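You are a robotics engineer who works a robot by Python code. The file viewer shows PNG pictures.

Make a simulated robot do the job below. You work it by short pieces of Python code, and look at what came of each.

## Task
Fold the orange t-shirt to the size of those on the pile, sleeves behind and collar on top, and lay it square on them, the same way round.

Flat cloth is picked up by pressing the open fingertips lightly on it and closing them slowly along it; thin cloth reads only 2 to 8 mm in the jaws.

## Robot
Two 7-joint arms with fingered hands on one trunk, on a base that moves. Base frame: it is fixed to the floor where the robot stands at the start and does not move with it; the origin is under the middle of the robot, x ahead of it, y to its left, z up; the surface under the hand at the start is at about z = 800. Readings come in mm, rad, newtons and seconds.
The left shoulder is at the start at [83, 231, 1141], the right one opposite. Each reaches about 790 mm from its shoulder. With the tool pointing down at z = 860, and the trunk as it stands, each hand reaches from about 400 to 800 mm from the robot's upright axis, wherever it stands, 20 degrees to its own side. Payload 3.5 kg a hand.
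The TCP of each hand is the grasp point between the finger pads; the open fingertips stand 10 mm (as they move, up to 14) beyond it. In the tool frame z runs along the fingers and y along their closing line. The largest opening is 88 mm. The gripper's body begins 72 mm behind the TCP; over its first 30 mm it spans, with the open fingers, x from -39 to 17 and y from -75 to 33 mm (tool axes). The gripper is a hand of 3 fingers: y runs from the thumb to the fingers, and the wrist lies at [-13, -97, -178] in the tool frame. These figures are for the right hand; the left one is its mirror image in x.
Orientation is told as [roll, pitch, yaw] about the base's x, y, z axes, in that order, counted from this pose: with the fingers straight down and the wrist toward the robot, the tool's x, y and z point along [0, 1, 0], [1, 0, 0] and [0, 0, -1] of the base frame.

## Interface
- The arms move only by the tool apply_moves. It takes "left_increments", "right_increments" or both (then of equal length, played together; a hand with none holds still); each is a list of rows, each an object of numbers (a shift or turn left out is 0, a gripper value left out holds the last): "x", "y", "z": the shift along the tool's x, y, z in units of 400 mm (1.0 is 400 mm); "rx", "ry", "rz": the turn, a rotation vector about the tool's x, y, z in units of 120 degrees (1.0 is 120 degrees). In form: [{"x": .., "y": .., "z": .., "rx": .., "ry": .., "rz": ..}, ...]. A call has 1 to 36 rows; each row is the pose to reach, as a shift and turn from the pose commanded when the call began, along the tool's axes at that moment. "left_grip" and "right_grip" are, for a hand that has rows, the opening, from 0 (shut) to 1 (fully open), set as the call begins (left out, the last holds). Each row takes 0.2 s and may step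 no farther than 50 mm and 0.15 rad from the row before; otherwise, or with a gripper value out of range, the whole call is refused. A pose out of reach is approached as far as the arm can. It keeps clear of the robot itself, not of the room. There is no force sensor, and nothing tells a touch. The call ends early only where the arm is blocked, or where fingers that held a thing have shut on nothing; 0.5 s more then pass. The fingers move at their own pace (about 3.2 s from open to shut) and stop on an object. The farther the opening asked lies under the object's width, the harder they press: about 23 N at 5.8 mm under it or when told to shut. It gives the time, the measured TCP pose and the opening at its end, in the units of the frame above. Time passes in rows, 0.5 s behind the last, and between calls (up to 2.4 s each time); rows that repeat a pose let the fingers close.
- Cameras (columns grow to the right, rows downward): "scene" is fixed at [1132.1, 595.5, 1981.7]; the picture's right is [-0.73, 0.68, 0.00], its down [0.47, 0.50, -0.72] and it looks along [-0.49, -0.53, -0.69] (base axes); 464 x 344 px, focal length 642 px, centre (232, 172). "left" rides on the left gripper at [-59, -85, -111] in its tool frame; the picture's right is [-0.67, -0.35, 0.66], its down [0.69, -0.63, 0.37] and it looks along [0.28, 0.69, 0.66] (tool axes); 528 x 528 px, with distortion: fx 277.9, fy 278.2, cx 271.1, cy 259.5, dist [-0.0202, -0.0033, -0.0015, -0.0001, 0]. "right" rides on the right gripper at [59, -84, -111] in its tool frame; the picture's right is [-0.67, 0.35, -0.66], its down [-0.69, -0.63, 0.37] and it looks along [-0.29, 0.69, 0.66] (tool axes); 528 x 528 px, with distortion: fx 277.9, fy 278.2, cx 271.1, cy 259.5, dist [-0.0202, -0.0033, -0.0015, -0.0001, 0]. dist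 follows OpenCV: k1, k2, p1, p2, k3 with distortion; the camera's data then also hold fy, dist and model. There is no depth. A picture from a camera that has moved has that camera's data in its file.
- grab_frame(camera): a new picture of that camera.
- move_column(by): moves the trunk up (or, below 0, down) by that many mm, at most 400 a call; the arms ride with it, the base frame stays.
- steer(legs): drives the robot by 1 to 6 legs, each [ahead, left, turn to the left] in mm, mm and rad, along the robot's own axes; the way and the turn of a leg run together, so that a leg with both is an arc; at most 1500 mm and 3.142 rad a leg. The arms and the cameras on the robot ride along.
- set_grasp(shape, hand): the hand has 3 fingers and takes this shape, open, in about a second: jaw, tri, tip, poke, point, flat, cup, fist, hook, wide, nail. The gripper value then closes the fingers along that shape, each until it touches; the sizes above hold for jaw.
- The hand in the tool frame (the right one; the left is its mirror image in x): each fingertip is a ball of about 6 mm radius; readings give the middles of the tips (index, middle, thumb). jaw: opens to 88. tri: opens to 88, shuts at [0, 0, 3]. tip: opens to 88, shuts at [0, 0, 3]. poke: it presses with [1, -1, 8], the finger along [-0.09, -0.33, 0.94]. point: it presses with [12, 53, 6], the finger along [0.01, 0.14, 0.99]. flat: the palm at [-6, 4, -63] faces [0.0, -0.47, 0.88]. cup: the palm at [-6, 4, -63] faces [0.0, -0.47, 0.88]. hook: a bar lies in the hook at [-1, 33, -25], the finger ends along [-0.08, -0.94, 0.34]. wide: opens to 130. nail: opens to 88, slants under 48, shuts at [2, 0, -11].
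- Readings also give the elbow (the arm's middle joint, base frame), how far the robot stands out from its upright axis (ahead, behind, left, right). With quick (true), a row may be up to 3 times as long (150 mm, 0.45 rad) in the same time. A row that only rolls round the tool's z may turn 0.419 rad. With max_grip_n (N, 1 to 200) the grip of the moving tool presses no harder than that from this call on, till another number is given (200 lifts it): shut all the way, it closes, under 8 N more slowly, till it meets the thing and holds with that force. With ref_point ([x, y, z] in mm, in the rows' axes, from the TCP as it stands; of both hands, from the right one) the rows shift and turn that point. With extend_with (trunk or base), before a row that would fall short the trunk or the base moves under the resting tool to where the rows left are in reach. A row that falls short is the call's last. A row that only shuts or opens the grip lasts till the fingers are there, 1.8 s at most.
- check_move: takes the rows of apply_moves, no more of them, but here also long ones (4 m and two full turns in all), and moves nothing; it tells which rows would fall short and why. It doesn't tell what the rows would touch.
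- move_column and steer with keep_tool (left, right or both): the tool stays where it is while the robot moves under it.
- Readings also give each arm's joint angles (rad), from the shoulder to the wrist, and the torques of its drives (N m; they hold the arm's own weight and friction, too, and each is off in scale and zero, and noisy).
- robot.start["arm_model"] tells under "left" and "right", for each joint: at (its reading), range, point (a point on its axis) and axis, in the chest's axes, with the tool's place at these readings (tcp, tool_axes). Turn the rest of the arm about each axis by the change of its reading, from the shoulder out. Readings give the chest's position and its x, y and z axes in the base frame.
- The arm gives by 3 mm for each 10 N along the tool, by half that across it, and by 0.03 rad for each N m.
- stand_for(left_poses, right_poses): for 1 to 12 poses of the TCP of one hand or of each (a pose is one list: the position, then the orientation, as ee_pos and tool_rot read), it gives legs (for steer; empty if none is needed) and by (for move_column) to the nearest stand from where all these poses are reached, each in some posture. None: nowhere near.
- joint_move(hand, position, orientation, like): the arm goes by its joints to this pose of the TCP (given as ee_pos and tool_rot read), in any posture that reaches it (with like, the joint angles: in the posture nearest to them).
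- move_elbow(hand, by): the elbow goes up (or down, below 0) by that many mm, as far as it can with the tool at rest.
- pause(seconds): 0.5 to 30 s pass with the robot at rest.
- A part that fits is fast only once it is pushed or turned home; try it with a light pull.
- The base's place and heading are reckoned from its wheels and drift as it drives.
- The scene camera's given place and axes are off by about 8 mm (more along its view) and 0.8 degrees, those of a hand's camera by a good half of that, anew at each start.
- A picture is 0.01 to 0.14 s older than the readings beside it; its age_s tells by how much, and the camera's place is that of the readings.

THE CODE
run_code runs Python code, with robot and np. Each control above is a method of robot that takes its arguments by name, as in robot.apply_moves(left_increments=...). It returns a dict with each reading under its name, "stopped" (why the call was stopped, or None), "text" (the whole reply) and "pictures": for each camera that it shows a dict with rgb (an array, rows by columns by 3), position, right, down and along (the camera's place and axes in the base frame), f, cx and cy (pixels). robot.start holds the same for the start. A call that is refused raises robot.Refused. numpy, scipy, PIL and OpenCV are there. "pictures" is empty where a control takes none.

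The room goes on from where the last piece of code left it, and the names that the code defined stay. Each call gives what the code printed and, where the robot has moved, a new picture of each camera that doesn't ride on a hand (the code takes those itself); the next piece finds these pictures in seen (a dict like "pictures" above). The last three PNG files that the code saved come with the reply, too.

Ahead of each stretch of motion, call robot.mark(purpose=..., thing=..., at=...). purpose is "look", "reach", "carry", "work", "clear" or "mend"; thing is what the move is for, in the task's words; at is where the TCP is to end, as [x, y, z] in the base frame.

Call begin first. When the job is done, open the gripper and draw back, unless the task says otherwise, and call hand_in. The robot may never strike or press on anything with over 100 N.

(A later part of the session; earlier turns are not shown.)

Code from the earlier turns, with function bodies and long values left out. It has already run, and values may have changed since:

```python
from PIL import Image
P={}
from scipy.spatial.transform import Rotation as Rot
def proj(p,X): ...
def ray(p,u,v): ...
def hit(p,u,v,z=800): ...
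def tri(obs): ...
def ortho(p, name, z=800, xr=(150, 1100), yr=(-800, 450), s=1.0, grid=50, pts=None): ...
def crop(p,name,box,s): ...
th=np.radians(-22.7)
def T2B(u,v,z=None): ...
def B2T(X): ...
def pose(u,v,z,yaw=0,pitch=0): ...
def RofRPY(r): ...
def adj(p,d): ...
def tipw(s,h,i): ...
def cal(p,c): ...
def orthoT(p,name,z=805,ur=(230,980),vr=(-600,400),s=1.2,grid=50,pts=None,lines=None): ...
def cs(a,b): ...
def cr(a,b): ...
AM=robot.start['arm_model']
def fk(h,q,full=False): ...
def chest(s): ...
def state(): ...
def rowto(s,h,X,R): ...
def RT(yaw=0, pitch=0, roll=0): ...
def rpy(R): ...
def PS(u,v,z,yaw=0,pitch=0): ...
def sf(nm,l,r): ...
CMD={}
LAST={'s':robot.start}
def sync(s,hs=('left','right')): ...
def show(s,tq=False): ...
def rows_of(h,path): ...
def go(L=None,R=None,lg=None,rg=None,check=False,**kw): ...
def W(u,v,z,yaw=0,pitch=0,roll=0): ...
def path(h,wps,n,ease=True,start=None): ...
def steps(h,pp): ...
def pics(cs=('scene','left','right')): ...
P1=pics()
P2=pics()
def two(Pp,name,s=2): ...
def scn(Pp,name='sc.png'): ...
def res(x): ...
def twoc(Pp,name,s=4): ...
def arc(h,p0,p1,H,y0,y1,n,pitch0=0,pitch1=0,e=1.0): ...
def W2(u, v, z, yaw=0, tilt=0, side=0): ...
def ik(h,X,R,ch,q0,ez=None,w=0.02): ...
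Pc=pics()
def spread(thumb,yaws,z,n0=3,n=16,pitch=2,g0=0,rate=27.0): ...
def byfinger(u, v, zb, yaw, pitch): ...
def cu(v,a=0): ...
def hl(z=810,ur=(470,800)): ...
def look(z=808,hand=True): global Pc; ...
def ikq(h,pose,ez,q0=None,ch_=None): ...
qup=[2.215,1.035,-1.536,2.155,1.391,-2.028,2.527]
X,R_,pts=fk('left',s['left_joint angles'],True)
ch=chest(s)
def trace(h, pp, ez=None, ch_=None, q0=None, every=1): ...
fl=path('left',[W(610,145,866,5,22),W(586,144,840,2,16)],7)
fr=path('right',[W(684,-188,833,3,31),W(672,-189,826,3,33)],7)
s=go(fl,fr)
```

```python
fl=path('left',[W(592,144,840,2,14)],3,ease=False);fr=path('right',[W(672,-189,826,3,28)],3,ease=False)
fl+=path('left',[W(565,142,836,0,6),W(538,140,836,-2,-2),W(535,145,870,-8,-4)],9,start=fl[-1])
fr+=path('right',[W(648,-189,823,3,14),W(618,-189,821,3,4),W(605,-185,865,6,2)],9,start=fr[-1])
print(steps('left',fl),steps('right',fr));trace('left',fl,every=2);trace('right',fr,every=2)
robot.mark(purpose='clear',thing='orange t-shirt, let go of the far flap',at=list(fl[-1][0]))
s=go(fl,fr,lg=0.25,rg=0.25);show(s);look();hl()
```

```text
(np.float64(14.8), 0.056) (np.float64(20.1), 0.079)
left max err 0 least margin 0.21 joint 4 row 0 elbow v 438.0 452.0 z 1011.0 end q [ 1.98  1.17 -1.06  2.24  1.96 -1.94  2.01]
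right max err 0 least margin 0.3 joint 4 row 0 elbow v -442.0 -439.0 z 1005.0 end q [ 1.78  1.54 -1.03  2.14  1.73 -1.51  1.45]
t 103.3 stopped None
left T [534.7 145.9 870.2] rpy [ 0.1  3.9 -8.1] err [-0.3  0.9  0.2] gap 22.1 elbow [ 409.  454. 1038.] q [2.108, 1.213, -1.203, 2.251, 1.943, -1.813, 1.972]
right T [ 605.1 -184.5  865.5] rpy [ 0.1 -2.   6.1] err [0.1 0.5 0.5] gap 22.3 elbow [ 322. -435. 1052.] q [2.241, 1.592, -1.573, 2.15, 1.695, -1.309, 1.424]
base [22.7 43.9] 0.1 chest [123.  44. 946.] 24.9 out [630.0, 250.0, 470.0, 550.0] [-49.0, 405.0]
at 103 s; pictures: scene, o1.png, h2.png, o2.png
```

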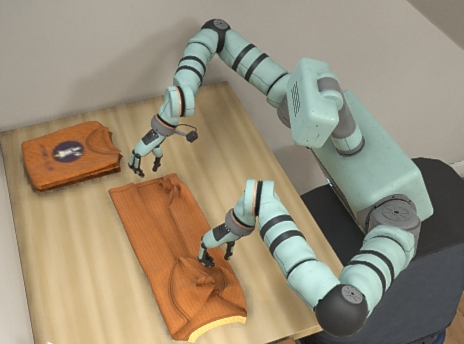

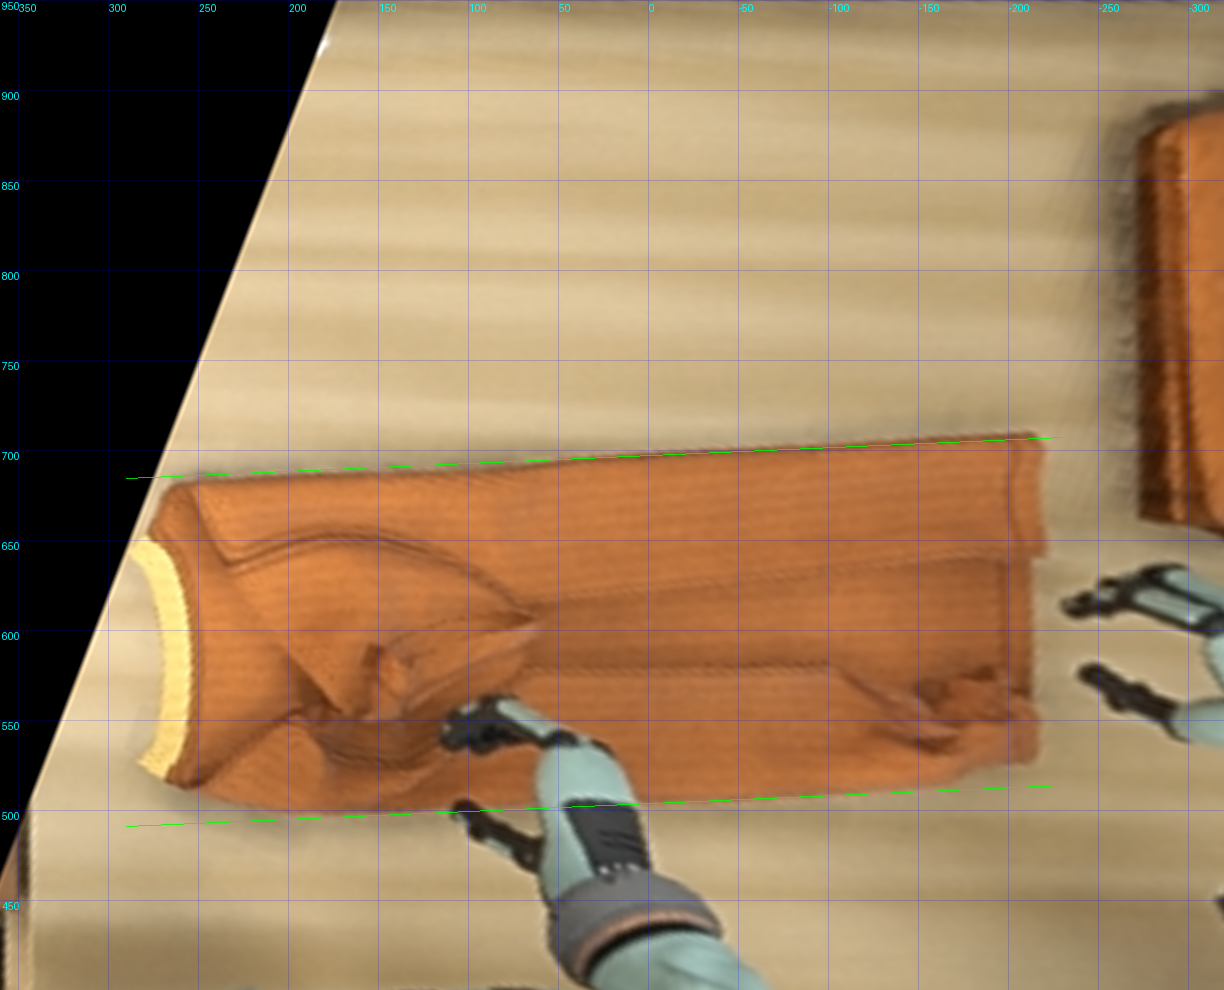

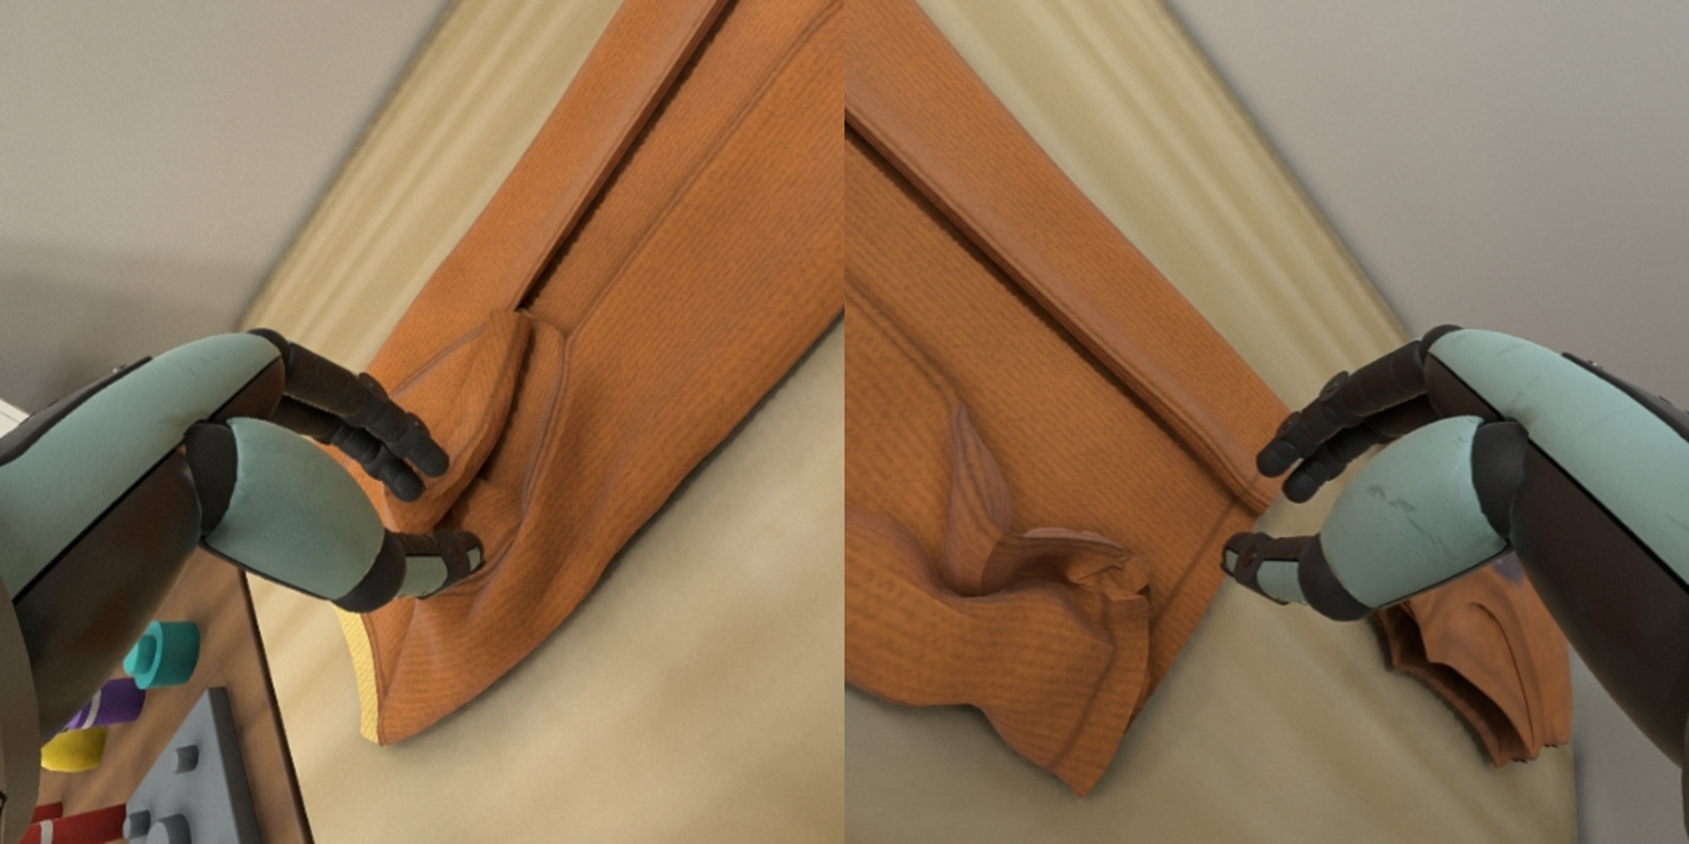

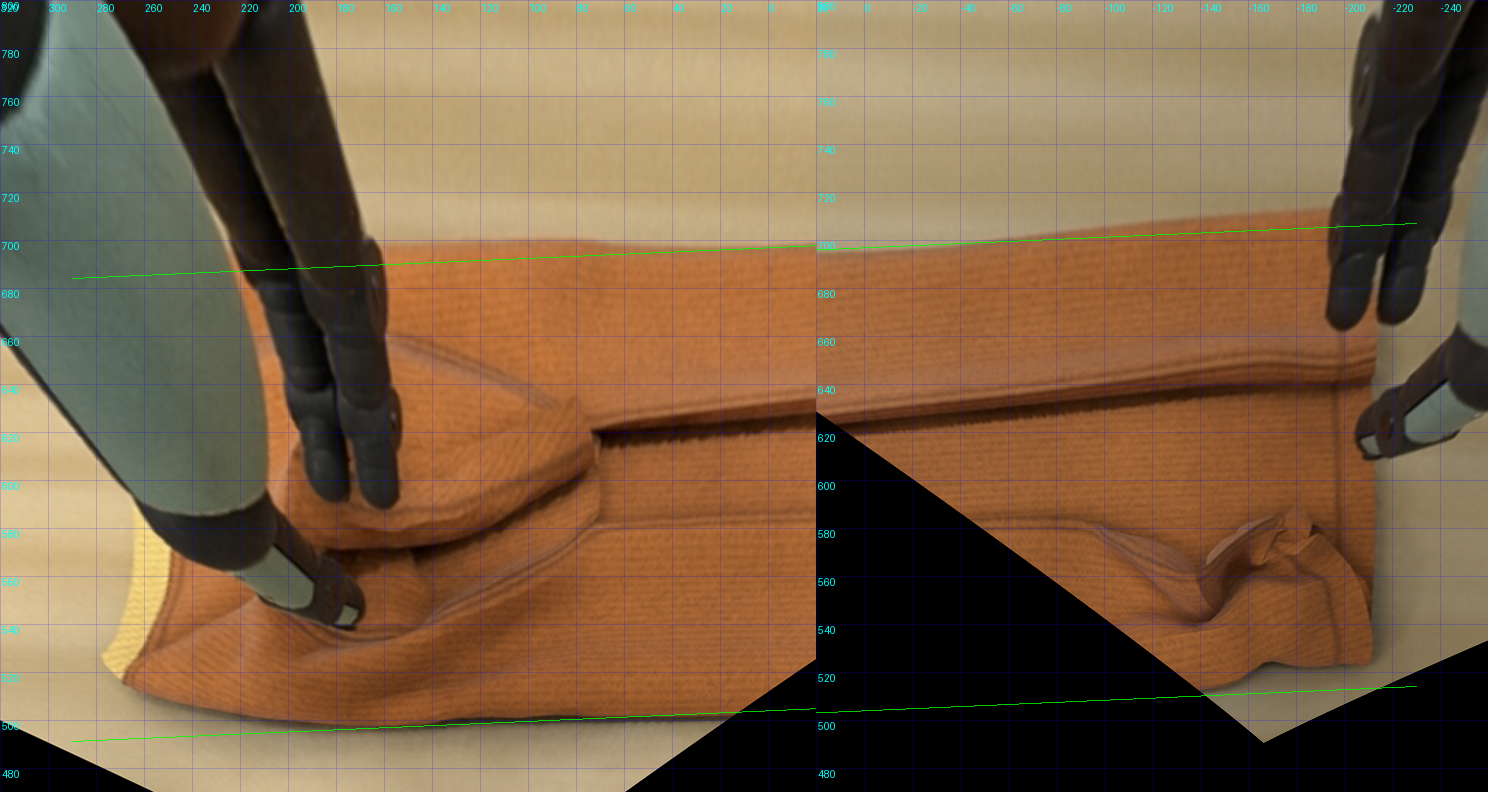

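```python
Pc=pics()
crop(Pc['scene'],'c1.png',(140,230,260,344),9);crop(Pc['left'],'l.png',(180,160,420,480),4)
Pkeep=Pc
```

```text
at 103 s; pictures: c1.png, l.png
```

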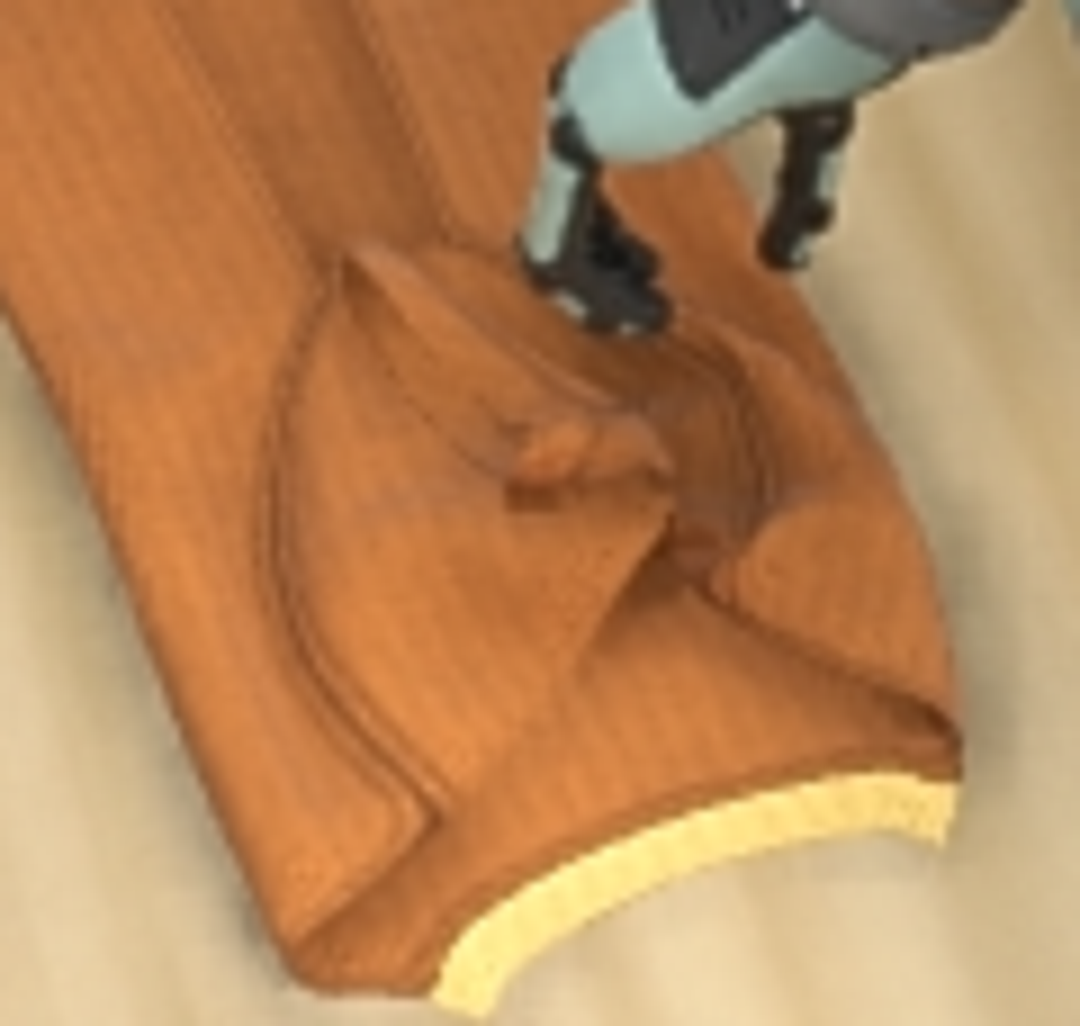

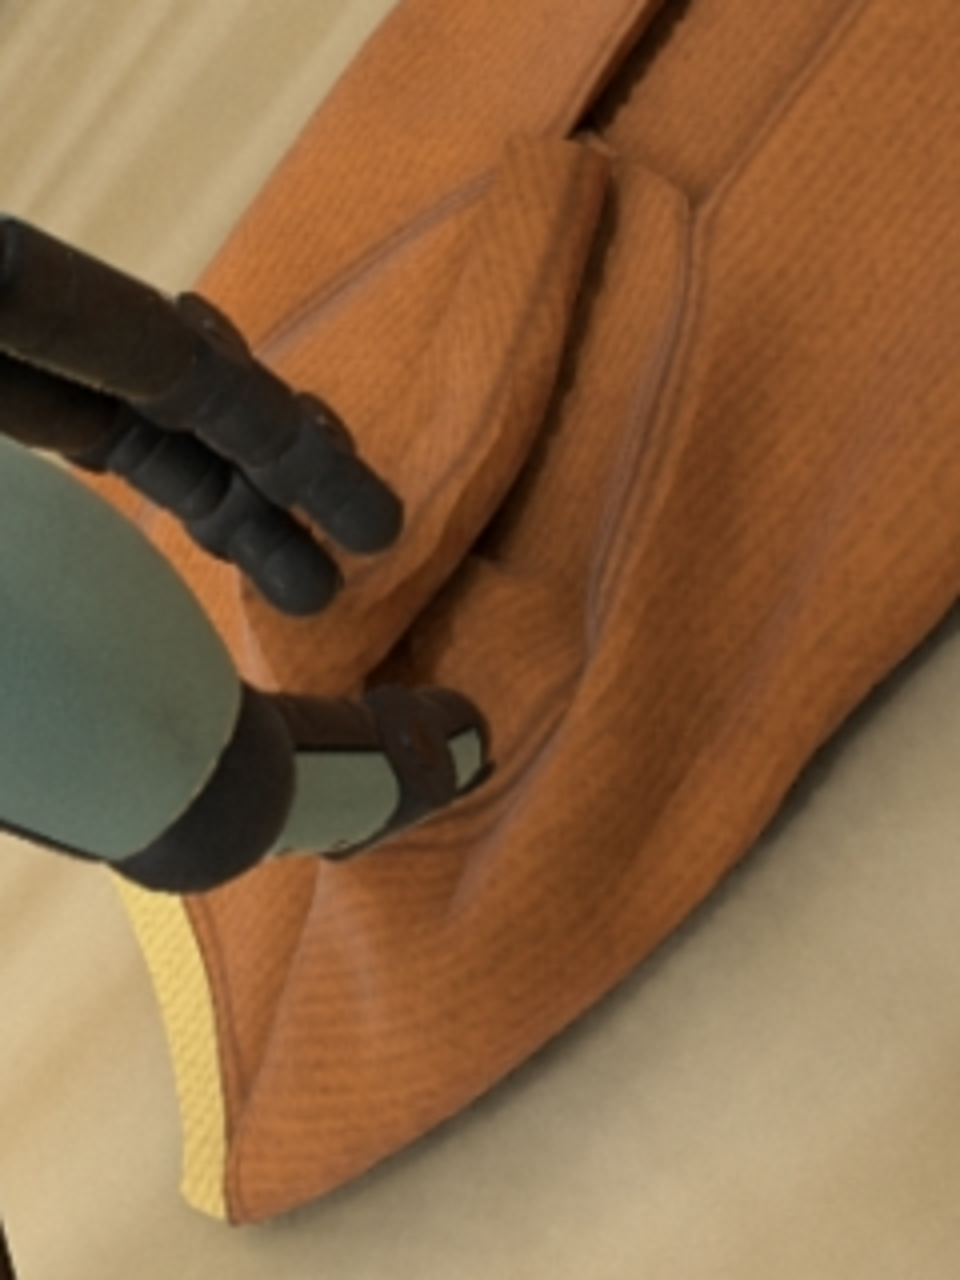

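```python
S2=cal(P2['scene'],'scene')
# chest corners in the picture taken at trunk 0 (base at u 22.7, v 43.9)
c_at0=np.array([47.,44,1121]);p0=np.radians(10)
for nm,uv in [('bottom front left',(1203,574)),('front left upper',(1200,405)),('bottom of chest front right',(1037,362)),('waist front right',(1118,485))]:
    o,d=ray(S2,uv[0]/3,uv[1]/3);o=B2T(o);d=B2T(d)
    out=[]
    for y in ([80,110,140,170] if 'left' in nm else [-80,-110,-140,-170]):
        X=o+d*(44+y-o[1])/d[1];r=X-c_at0
        out.append((y,round(r[0]*np.cos(p0)-r[2]*np.sin(p0)),round(r[0]*np.sin(p0)+r[2]*np.cos(p0))))
    print(nm,'(y, chest x, chest z)',out)
a=orthoT(cal(P['scene'],'scene'),None,z=845,ur=(610,930),vr=(-500,-230),s=2.2,grid=20);b=orthoT(cal(P1['right'],'right'),None,z=845,ur=(610,930),vr=(-500,-230),s=2.2,grid=20);c=orthoT(cal(P1['left'],'left'),None,z=845,ur=(610,930),vr=(-500,-230),s=2.2,grid=20)
Image.fromarray(np.hstack([np.array(a),np.array(b),np.array(c)])).save('o2.png')
scn(Pc)
```

```text
bottom front left (y, chest x, chest z) [(80, 53, -228), (110, 72, -186), (140, 91, -144), (170, 110, -102)]
front left upper (y, chest x, chest z) [(80, 61, -34), (110, 79, 2), (140, 98, 37), (170, 117, 73)]
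bottom of chest front right (y, chest x, chest z) [(-80, 111, -96), (-110, 96, -128), (-140, 81, -160), (-170, 67, -191)]
waist front right (y, chest x, chest z) [(-80, 39, -280), (-110, 23, -317), (-140, 6, -354), (-170, -11, -392)]
at 103 s; pictures: o2.png, sc.png
```

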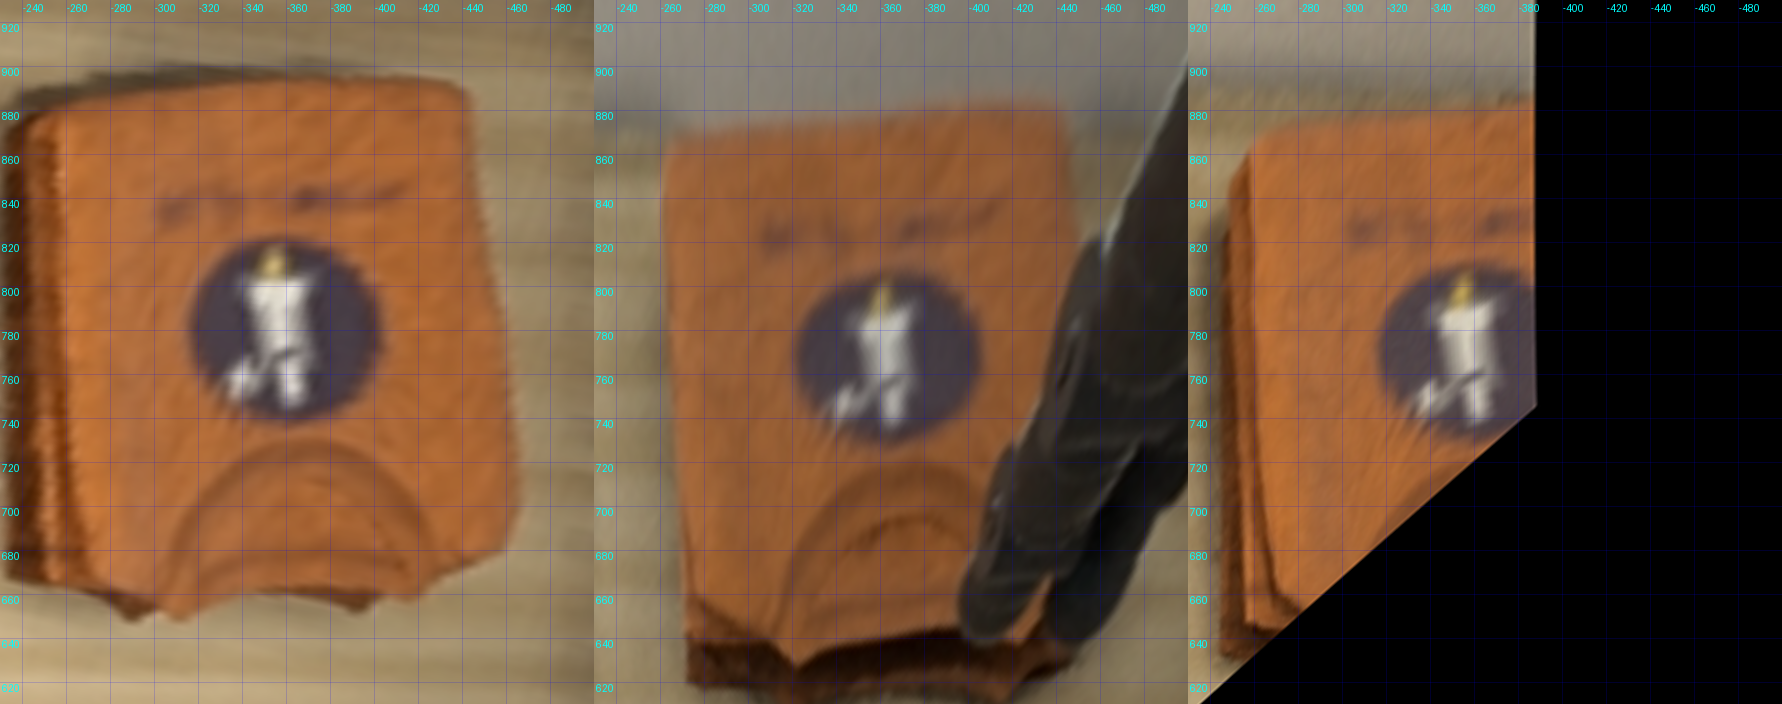

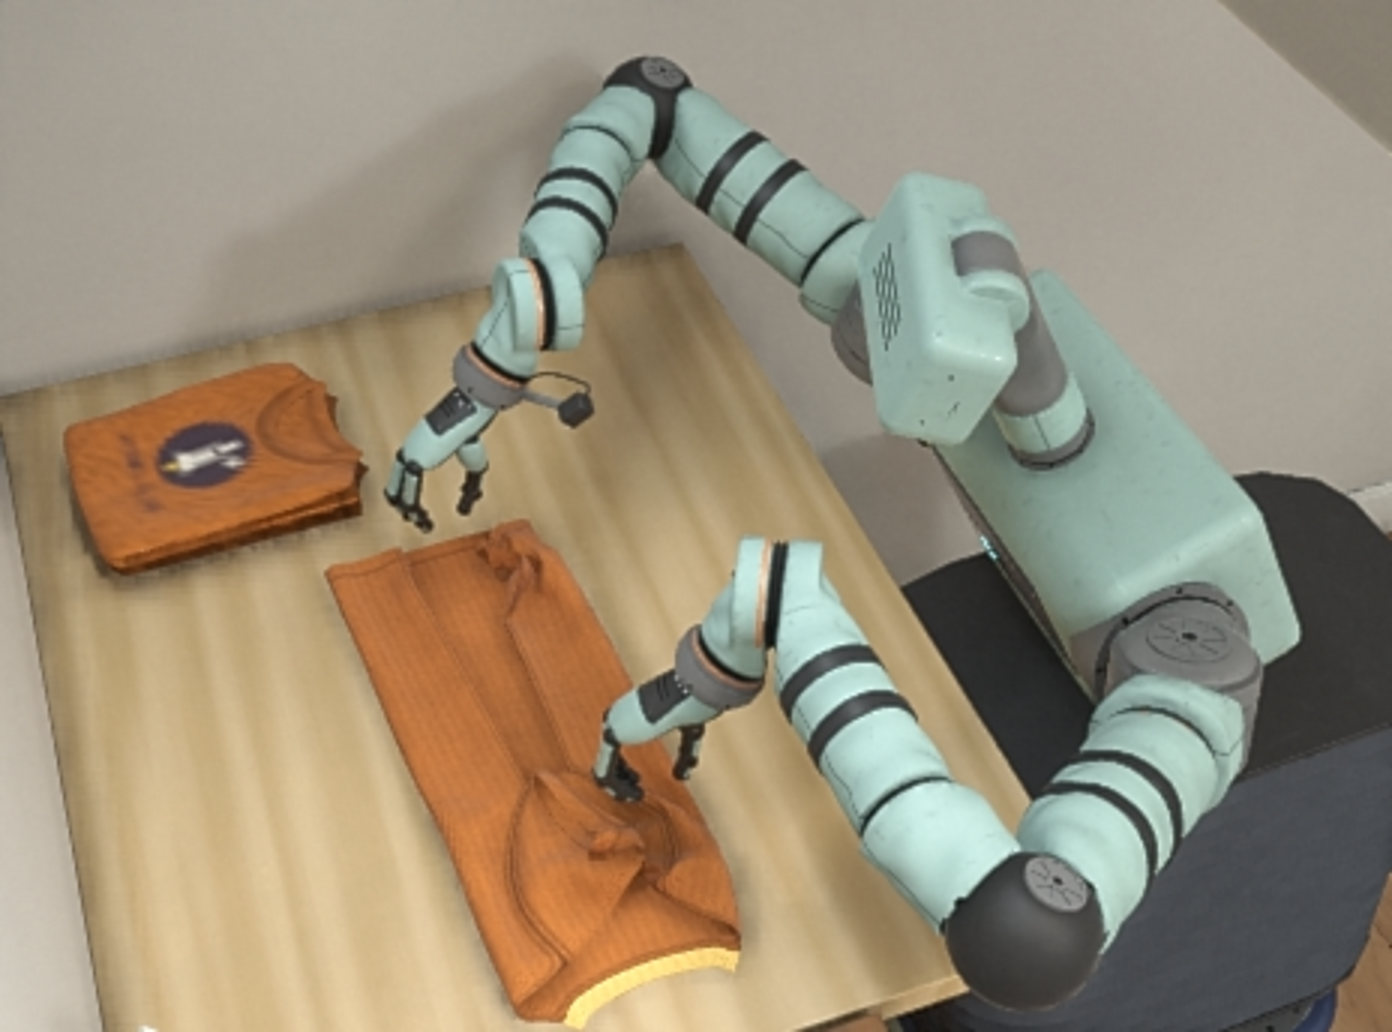

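```python
def chest_at(ub,vb,hd,by=-150):
    p=np.radians(10-0.1*by); x=np.interp(by,[-199,-150,0],[124,101,25]); z=np.interp(by,[-199,-150,0],[885,945.5,1121])
    Rz=Rot.from_euler('z',th+np.radians(hd)).as_matrix()
    return T2B(ub,vb,z)+Rz@np.array([x,0,0]), Rz@Rot.from_euler('y',p).as_matrix()
def tr2(h,pp,ch_,ez,q0):
    q=np.array(q0);out=[]
    for p in pp:
        q,e,el,m,j=ikq(h,p,ez,q,ch_);out.append((e,m,j,el.astype(int).tolist()))
    return q,out
qL=s['left_joint angles'];qR=s['right_joint angles']
for b in [(23,44,0),(60,44,0),(70,30,0),(60,70,0)]:
    c_=chest_at(*b);print(b)
    q,o=tr2('left',[W(530,200,870,-45),W(522,235,812,-88),W(528,130,1000,-88,-5),W(532,30,1025,-88,-10),W(540,-90,970,-88,-15),W(545,-180,840,-88,-20)],c_,1040,qL);print(' L',o)
    q,o=tr2('right',[W(650,50,880,50),W(665,235,812,88),W(670,130,1000,90,8),W(675,30,1025,92,15),W(682,-90,970,92,20),W(688,-180,840,92,20)],c_,1040,qR);print(' R',o)
```

```text
(23, 44, 0)
 L [(0.0, 0.25, 4, [329, 527, 1040]), (0.0, 0.27, 5, [327, 528, 1040]), (0.0, 0.16, 5, [428, 433, 1040]), (0.0, 0.25, 5, [472, 310, 1040]), (0.0, 0.47, 5, [465, 201, 1040]), (0.0, 0.13, 5, [416, 101, 1040])]
 R [(0.0, 0.77, 1, [458, -283, 1040]), (23.2, 0.03, 5, [462, -87, 1025]), (0.0, 0.37, 5, [472, -142, 1040]), (0.0, 0.1, 5, [471, -235, 1040]), (29.6, 0.03, 5, [443, -333, 1011]), (66.7, 0.03, 5, [395, -401, 992])]
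(60, 44, 0)
 L [(0.0, 0.11, 4, [347, 537, 1040]), (0.0, 0.31, 4, [340, 540, 1040]), (0.0, 0.15, 5, [457, 445, 1040]), (0.0, 0.23, 5, [508, 319, 1040]), (0.0, 0.46, 5, [504, 211, 1040]), (0.0, 0.39, 5, [469, 124, 1040])]
 R [(0.0, 0.75, 4, [489, -298, 1040]), (6.3, 0.03, 5, [498, -92, 1036]), (0.0, 0.35, 5, [512, -187, 1040]), (0.0, 0.11, 5, [498, -274, 1040]), (30.3, 0.03, 5, [454, -370, 1016]), (62.2, 0.03, 5, [408, -421, 1000])]
(70, 30, 0)
 L [(0.0, 0.08, 4, [337, 532, 1040]), (0.0, 0.28, 4, [332, 533, 1040]), (0.0, 0.12, 5, [456, 445, 1040]), (0.0, 0.2, 5, [516, 320, 1040]), (0.0, 0.44, 5, [517, 214, 1040]), (0.0, 0.47, 5, [490, 130, 1040])]
 R [(0.0, 0.74, 4, [503, -303, 1040]), (5.6, 0.03, 5, [504, -96, 1036]), (0.0, 0.38, 5, [522, -195, 1040]), (0.0, 0.14, 5, [509, -286, 1040]), (26.5, 0.03, 5, [462, -385, 1020]), (57.5, 0.03, 5, [417, -435, 1003])]
(60, 70, 0)
 L [(0.0, 0.12, 4, [374, 548, 1040]), (0.0, 0.29, 4, [359, 557, 1040]), (0.0, 0.2, 5, [471, 450, 1040]), (0.0, 0.28, 5, [511, 319, 1040]), (0.0, 0.5, 5, [497, 210, 1040]), (0.0, 0.22, 5, [443, 115, 1040])]
 R [(0.0, 0.71, 4, [479, -294, 1040]), (0.4, 0.03, 5, [503, -88, 1040]), (0.0, 0.31, 5, [511, -186, 1040]), (0.0, 0.06, 5, [491, -267, 1040]), (36.6, 0.03, 5, [448, -353, 1012]), (68.4, 0.03, 5, [400, -402, 996])]
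at 103 s; pictures: none, as the robot has not moved
```

```python
def W3(u,v,z,yaw=0,pitch=0,tilt=0):
    Rz=Rot.from_euler('z',th).as_matrix()
    return (T2B(u,v,z),Rz@Rot.from_euler('y',-np.radians(tilt)).as_matrix()@Rz.T@RT(yaw,pitch))
q90=[1.52,1.45,-0.85,1.83,2.6,-1.5,-0.3]
for by in (-150,-75):
    c_=chest_at(60,44,0,by);print('by',by)
    for ez in (1000,1080):
        for nm,P_ in [('start',(665,235,812)),('end',(688,-180,840))]:
            o=[]
            for yaw,pitch,tilt in ([(90,0,0),(80,0,0),(80,0,8)] if nm=='start' else [(90,0,0),(90,0,20),(90,20,20),(90,20,35),(80,0,15),(80,20,25),(70,20,20)]):
                q,e,el,m,j=ikq('right',W3(*P_,yaw,pitch,tilt),ez,q90,c_);o.append(((yaw,pitch,tilt),e,m,j,int(el[1])))
            print(' ',ez,nm,o)
```

```text
by -150
  1000 start [((90, 0, 0), 0.0, 0.28, 5, -92), ((80, 0, 0), 0.0, 0.54, 5, -108), ((80, 0, 8), 0.0, 0.76, 2, -123)]
  1000 end [((90, 0, 0), 0.0, 0.09, 5, -393), ((90, 0, 20), 0.0, 0.41, 5, -430), ((90, 20, 20), 20.1, 0.03, 5, -440), ((90, 20, 35), 14.6, 0.03, 5, -453), ((80, 0, 15), 0.0, 0.46, 5, -431), ((80, 20, 25), 12.0, 0.03, 5, -453), ((70, 20, 20), 4.2, 0.03, 5, -456)]
  1080 start [((90, 0, 0), 27.1, 0.03, 5, -104), ((80, 0, 0), 15.1, 0.03, 5, -96), ((80, 0, 8), 0.7, 0.03, 5, -86)]
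  1080 end [((90, 0, 0), 29.7, 0.03, 5, -387), ((90, 0, 20), 0.0, 0.07, 5, -403), ((90, 20, 20), 56.2, 0.03, 5, -431), ((90, 20, 35), 50.1, 0.03, 5, -440), ((80, 0, 15), 0.0, 0.1, 5, -404), ((80, 20, 25), 47.6, 0.03, 5, -440), ((70, 20, 20), 39.7, 0.03, 5, -440)]
by -75
  1000 start [((90, 0, 0), 3.6, 0.17, 2, -22), ((80, 0, 0), 0.0, 0.44, 2, -67), ((80, 0, 8), 0.0, 0.55, 2, -97)]
  1000 end [((90, 0, 0), 0.0, 0.37, 5, -365), ((90, 0, 20), 0.0, 0.65, 5, -412), ((90, 20, 20), 0.0, 0.06, 5, -416), ((90, 20, 35), 0.0, 0.08, 5, -435), ((80, 0, 15), 0.0, 0.69, 5, -413), ((80, 20, 25), 0.0, 0.1, 5, -437), ((70, 20, 20), 0.0, 0.19, 5, -443)]
  1080 start [((90, 0, 0), 23.8, 0.03, 5, -78), ((80, 0, 0), 12.5, 0.03, 5, -73), ((80, 0, 8), 0.0, 0.13, 5, -71)]
  1080 end [((90, 0, 0), 6.2, 0.03, 5, -364), ((90, 0, 20), 0.0, 0.33, 5, -405), ((90, 20, 20), 35.9, 0.03, 5, -422), ((90, 20, 35), 33.8, 0.03, 5, -435), ((80, 0, 15), 0.0, 0.37, 5, -406), ((80, 20, 25), 32.7, 0.03, 5, -435), ((70, 20, 20), 27.8, 0.03, 5, -438)]
at 103 s; pictures: none, as the robot has not moved
```

```python
c_=chest_at(60,44,0)
def tr3(h,pp,ch_,ez,q0,every=2):
    q=np.array(q0);rows=[]
    for k,p in enumerate(pp):
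        if k%every and k!=len(pp)-1: continue
        q,e,el,m,j=ikq(h,p,ez,q,ch_);rows.append((k,e,m,j,int(el[1])))
    print(h,'ez',ez,'maxerr',max(r[1] for r in rows),'min margin',min(rows,key=lambda r:r[2]),'elbow v',min(r[4] for r in rows),max(r[4] for r in rows));return q
stL=(CMD['left'][0]+np.r_[T2B(37,0),0],CMD['left'][1]);stR=(CMD['right'][0]+np.r_[T2B(37,0),0],CMD['right'][1])
al=path('left',[W3(545,205,885,-50),W3(527,247,850,-88)],16,start=stL)
ar=path('right',[W3(665,-60,895,35),W3(672,150,890,68,0,3),W3(664,244,850,80,0,4)],16,start=stR)
cl=path('left',[W3(527,236,810,-88),W3(529,214,885,-88,-3),W3(532,158,950,-88,-8),W3(535,62,985,-88,-14),W3(540,-45,965,-88,-20),W3(543,-115,905,-88,-24),W3(545,-163,845,-88,-26)],24,start=al[-1])
cr_=path('right',[W3(662,233,810,80,0,4),W3(664,212,885,81,0,5),W3(667,158,950,82,0,7),W3(671,66,985,83,0,9),W3(676,-35,965,84,0,12),W3(679,-102,905,84,0,14),W3(681,-148,845,84,0,15)],24,start=ar[-1])
print(steps('left',al[1:]),[round(float(Rot.from_matrix(a[1].T@b[1]).magnitude()),2) for a,b in zip(ar,ar[1:])])
for ez in (980,1040):
    q=tr3('left',al,c_,ez,qL);q=tr3('left',cl,c_,ez,q)
    q=tr3('right',ar,c_,ez,qR);q=tr3('right',cr_,c_,ez,q)
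```

```text
(np.float64(34.4), 0.118) [0.07, 0.09, 0.1, 0.11, 0.11, 0.1, 0.1, 0.1, 0.1, 0.09, 0.08, 0.06, 0.05, 0.04, 0.04]
left ez 980 maxerr 0.0 min margin (4, 0.0, 0.21, 4, 502) elbow v 455 553
left ez 980 maxerr 0.0 min margin (12, 0.0, 0.15, 5, 299) elbow v 114 553
right ez 980 maxerr 0.0 min margin (0, 0.0, 0.41, 4, -435) elbow v -435 -103
right ez 980 maxerr 0.0 min margin (22, 0.0, 0.53, 5, -417) elbow v -421 -111
left ez 1040 maxerr 0.0 min margin (4, 0.0, 0.2, 4, 507) elbow v 462 545
left ez 1040 maxerr 0.0 min margin (8, 0.0, 0.2, 5, 478) elbow v 119 543
right ez 1040 maxerr 0.0 min margin (0, 0.0, 0.39, 4, -432) elbow v -432 -99
right ez 1040 maxerr 0.0 min margin (23, 0.0, 0.35, 5, -411) elbow v -411 -102
at 103 s; pictures: none, as the robot has not moved
```

```python
R2=cal(P2['right'],'right')
for nm,uv in [('white top',(803,95)),('orange top',(773,147)),('red top',(825,180)),('plate corner',(697,215)),('bag top',(925,42))]:
    o,d=ray(R2,uv[0]/2,uv[1]/2);o=B2T(o);d=B2T(d)
    print(nm,[(o+d*(v-o[1])/d[1]).round().astype(int).tolist() for v in (450,600,750,900)])
X,e=tri([(R2,697/2,215/2),(cal(P['left'],'left'),512/2,693/2)]);print('plate',B2T(X).round(),e)
X,e=tri([(R2,815/2,335/2),(cal(P['left'],'left'),537/2,497/2)]);print('teal',B2T(X).round(),e)
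```

```text
white top [[468, 450, 929], [490, 600, 921], [511, 750, 914], [533, 900, 907]]
orange top [[487, 450, 886], [513, 600, 869], [538, 750, 853], [564, 900, 836]]
red top [[546, 450, 908], [585, 600, 896], [624, 750, 884], [663, 900, 872]]
plate corner [[489, 450, 792], [515, 600, 755], [542, 750, 718], [568, 900, 681]]
bag top [[503, 450, 1022], [532, 600, 1035], [562, 750, 1048], [591, 900, 1061]]
plate [495. 518. 773.] [6.2, 6.2]
teal [676. 424. 822.] [2.8, 2.8]
at 103 s; pictures: none, as the robot has not moved
```

```python
robot.mark(purpose='reach',thing='orange t-shirt, both shoulders',at=list(T2B(527,247,810)))
s=robot.steer(legs=[[37,0,0]]);sync(s);show(s);ch=chest(s)
if not s['stopped']:
    al=path('left',[W3(550,205,885,-50),W3(527,247,850,-88)],16)
    ar=path('right',[W3(665,-60,895,35),W3(672,150,890,68,0,3),W3(664,244,850,80,0,4)],16)
    print(steps('left',al),steps('right',ar))
    o=go(al,ar,check=True)
    if 'every row' in o['text']:
        s=go(al,ar,lg=0.31,rg=0.31);show(s,True);look()
        tp=[B2T(tipw(s,h,i)) for h in ('left','right') for i in range(3)];print(np.round(tp))
        a=orthoT(cal(Pc['left'],'left'),None,z=808,ur=(470,710),vr=(100,340),s=3,grid=20,pts=tp);b=orthoT(cal(Pc['right'],'right'),None,z=808,ur=(470,710),vr=(100,340),s=3,grid=20,pts=tp)
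        Image.fromarray(np.hstack([np.array(a),np.array(b)])).save('o2.png')
```

```text
t 105.0 stopped None
left T [570.8 145.5 870.9] rpy [ 0.1  3.8 -8. ] err [0. 0. 0.] gap 22.1 elbow [ 446.  454. 1038.] q [2.11, 1.215, -1.203, 2.253, 1.943, -1.815, 1.976]
right T [ 640.3 -185.1  866.5] rpy [ 0.1 -2.1  6.1] err [0. 0. 0.] gap 22.3 elbow [ 358. -436. 1052.] q [2.243, 1.595, -1.571, 2.154, 1.696, -1.311, 1.426]
base [55.7 44. ] 0.1 chest [159.  44. 946.] 24.8 out [630.0, 260.0, 470.0, 550.0] [-49.0, 405.0]
(np.float64(8.9), 0.109) (np.float64(37.5), 0.108)
check: every row is in reach
t 109.2 stopped None
left T [527.8 248.1 849.4] rpy [ -0.1  -0.2 -88. ] err [ 0.8  1.1 -0.6] gap 25.9 elbow [338. 552. 986.] q [1.438, 1.632, -0.703, 2.129, 2.597, -1.391, -0.272]
   tq [6.25, 5.62, 7.0, -1.16, 0.31, 0.2, -0.03] tips [[-4.1, 19.4, 2.2], [8.7, 19.0, 3.8], [0.1, -19.9, 3.3]]
right T [664.4 245.5 849.6] rpy [-4.1 -0.7 80.1] err [ 0.4  1.5 -0.4] gap 27.1 elbow [ 507. -105.  996.] q [2.173, 0.288, -1.255, 0.986, 2.093, -1.203, 0.063]
   tq [15.16, 5.52, 4.46, -0.19, 0.05, 0.44, 0.06] tips [[4.9, 19.7, 4.0], [-8.8, 20.7, 2.8], [0.2, -20.7, 2.3]]
base [55.6 44. ] 0.1 chest [160.  46. 946.] 24.9 out [640.0, 260.0, 580.0, 300.0] [-49.0, 405.0]
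[[524. 229. 847.]
 [537. 229. 846.]
 [527. 268. 846.]
 [663. 266. 845.]
 [677. 264. 848.]
 [661. 225. 847.]]
at 109 s; pictures: scene, o1.png, h2.png, o2.png
```

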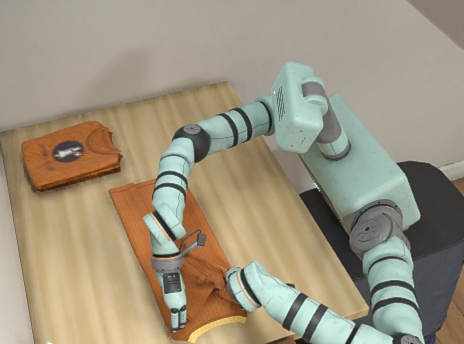

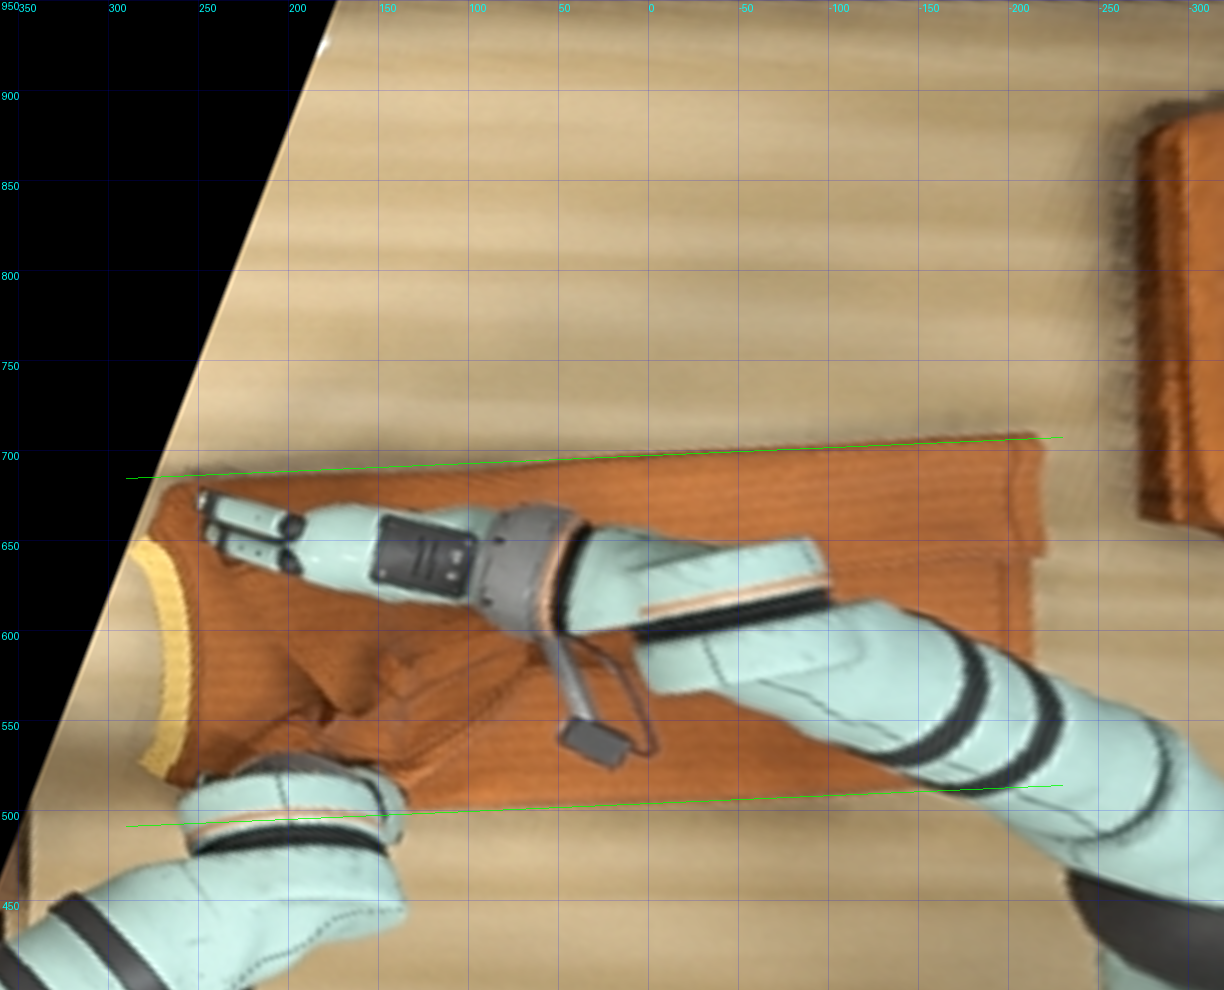

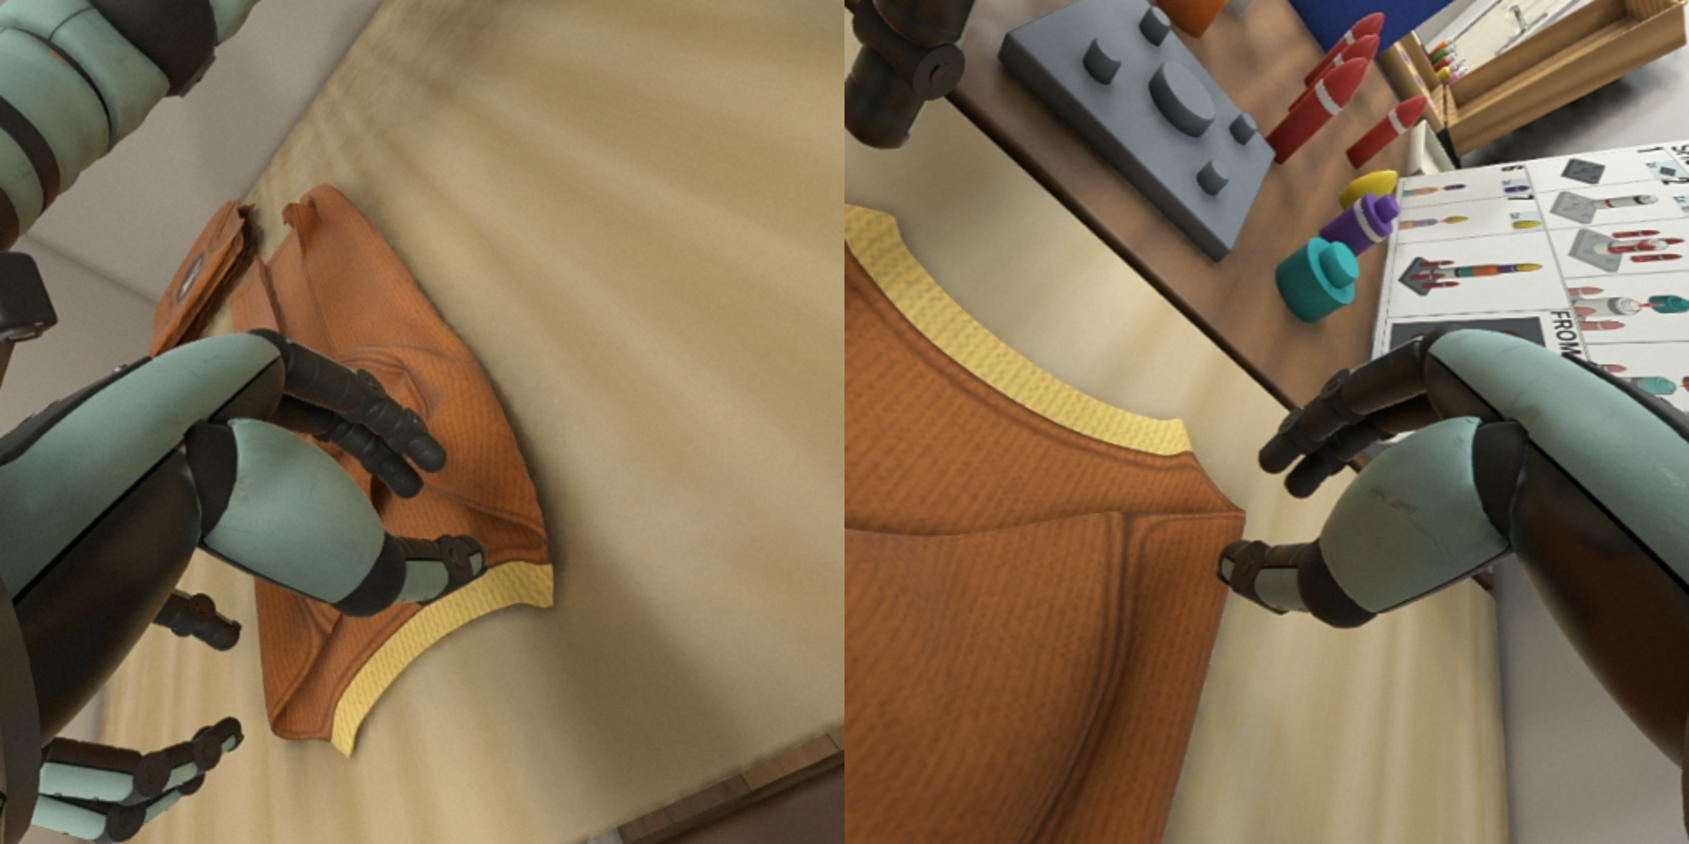

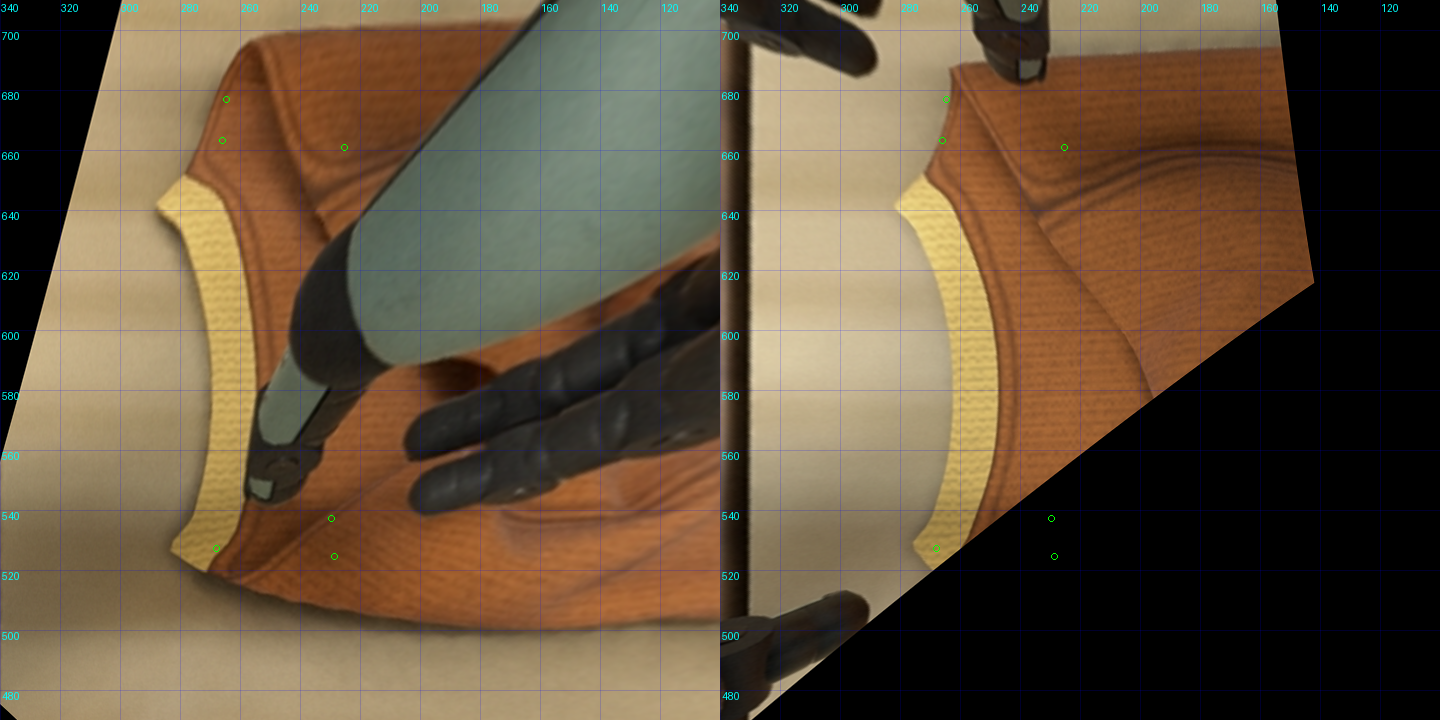

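```python
robot.mark(purpose='reach',thing='orange t-shirt, pinch both shoulders',at=list(T2B(528,232,810)))
s=go(path('left',[W3(528,244,809.5,-88)],4),path('right',[W3(664,239,809.5,80,0,3)],4));show(s,True)
pl=path('left',[W3(528.5,232,809,-88)],4,ease=False);pr=path('right',[W3(662,227,809,80,0,3)],4,ease=False)
s=go(pl+[pl[-1]]*2,pr+[pr[-1]]*2,lg=0,rg=0,max_grip_n=8);show(s,True);Pc=pics();two(Pc,'h2.png',1.6);twoc(Pc,'h.png')
```

```text
t 110.5 stopped None
left T [527.7 244.7 812.3] rpy [  0.1  -0.4 -88. ] err [-0.3  0.7  2.8] gap 26.6 elbow [340. 554. 972.] q [1.342, 1.607, -0.721, 2.155, 2.487, -1.293, -0.332]
   tq [3.83, 5.15, 3.6, -0.52, -0.51, -0.62, -0.12] tips [[-5.4, 18.6, 3.0], [8.8, 17.7, 3.1], [0.1, -19.9, 3.3]]
right T [663.1 239.6 812.1] rpy [-3.  -0.3 80.1] err [-0.9  0.6  2.6] gap 27.3 elbow [ 510. -111.  974.] q [2.098, 0.29, -1.269, 1.016, 2.044, -1.159, 0.049]
   tq [12.45, 2.96, 2.7, -0.1, 0.06, -0.23, -0.03] tips [[4.9, 19.7, 4.0], [-8.8, 20.7, 2.8], [-0.7, -18.4, 3.0]]
base [55.6 44. ] 0.1 chest [158.  45. 947.] 24.8 out [640.0, 260.0, 580.0, 300.0] [-49.0, 405.0]
t 112.3 stopped None
left T [528.4 232.4 813. ] rpy [  0.1  -0.3 -87.9] err [-0.1  0.4  4. ] gap 0.0 elbow [350. 549. 967.] q [1.374, 1.566, -0.735, 2.161, 2.452, -1.299, -0.276]
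   tq [3.32, 5.4, 1.97, 0.27, -0.7, -0.88, -0.11] tips [[-4.6, 3.2, 3.6], [8.6, 4.3, 2.6], [1.2, -8.5, 4.6]]
right T [660.9 228.1 813. ] rpy [-2.9 -0.4 80.1] err [-1.1  1.1  4. ] gap 0.0 elbow [ 513. -125.  978.] q [2.101, 0.34, -1.299, 1.084, 2.056, -1.133, 0.061]
   tq [11.32, 3.98, 1.58, -0.13, -0.18, -0.55, -0.02] tips [[6.2, 2.8, 4.5], [-9.0, 3.2, 4.1], [-2.1, -9.5, 3.4]]
base [55.6 44. ] 0.1 chest [157.  45. 947.] 24.7 out [640.0, 260.0, 570.0, 300.0] [-49.0, 405.0]
at 113 s; pictures: scene, h2.png, h.png
```

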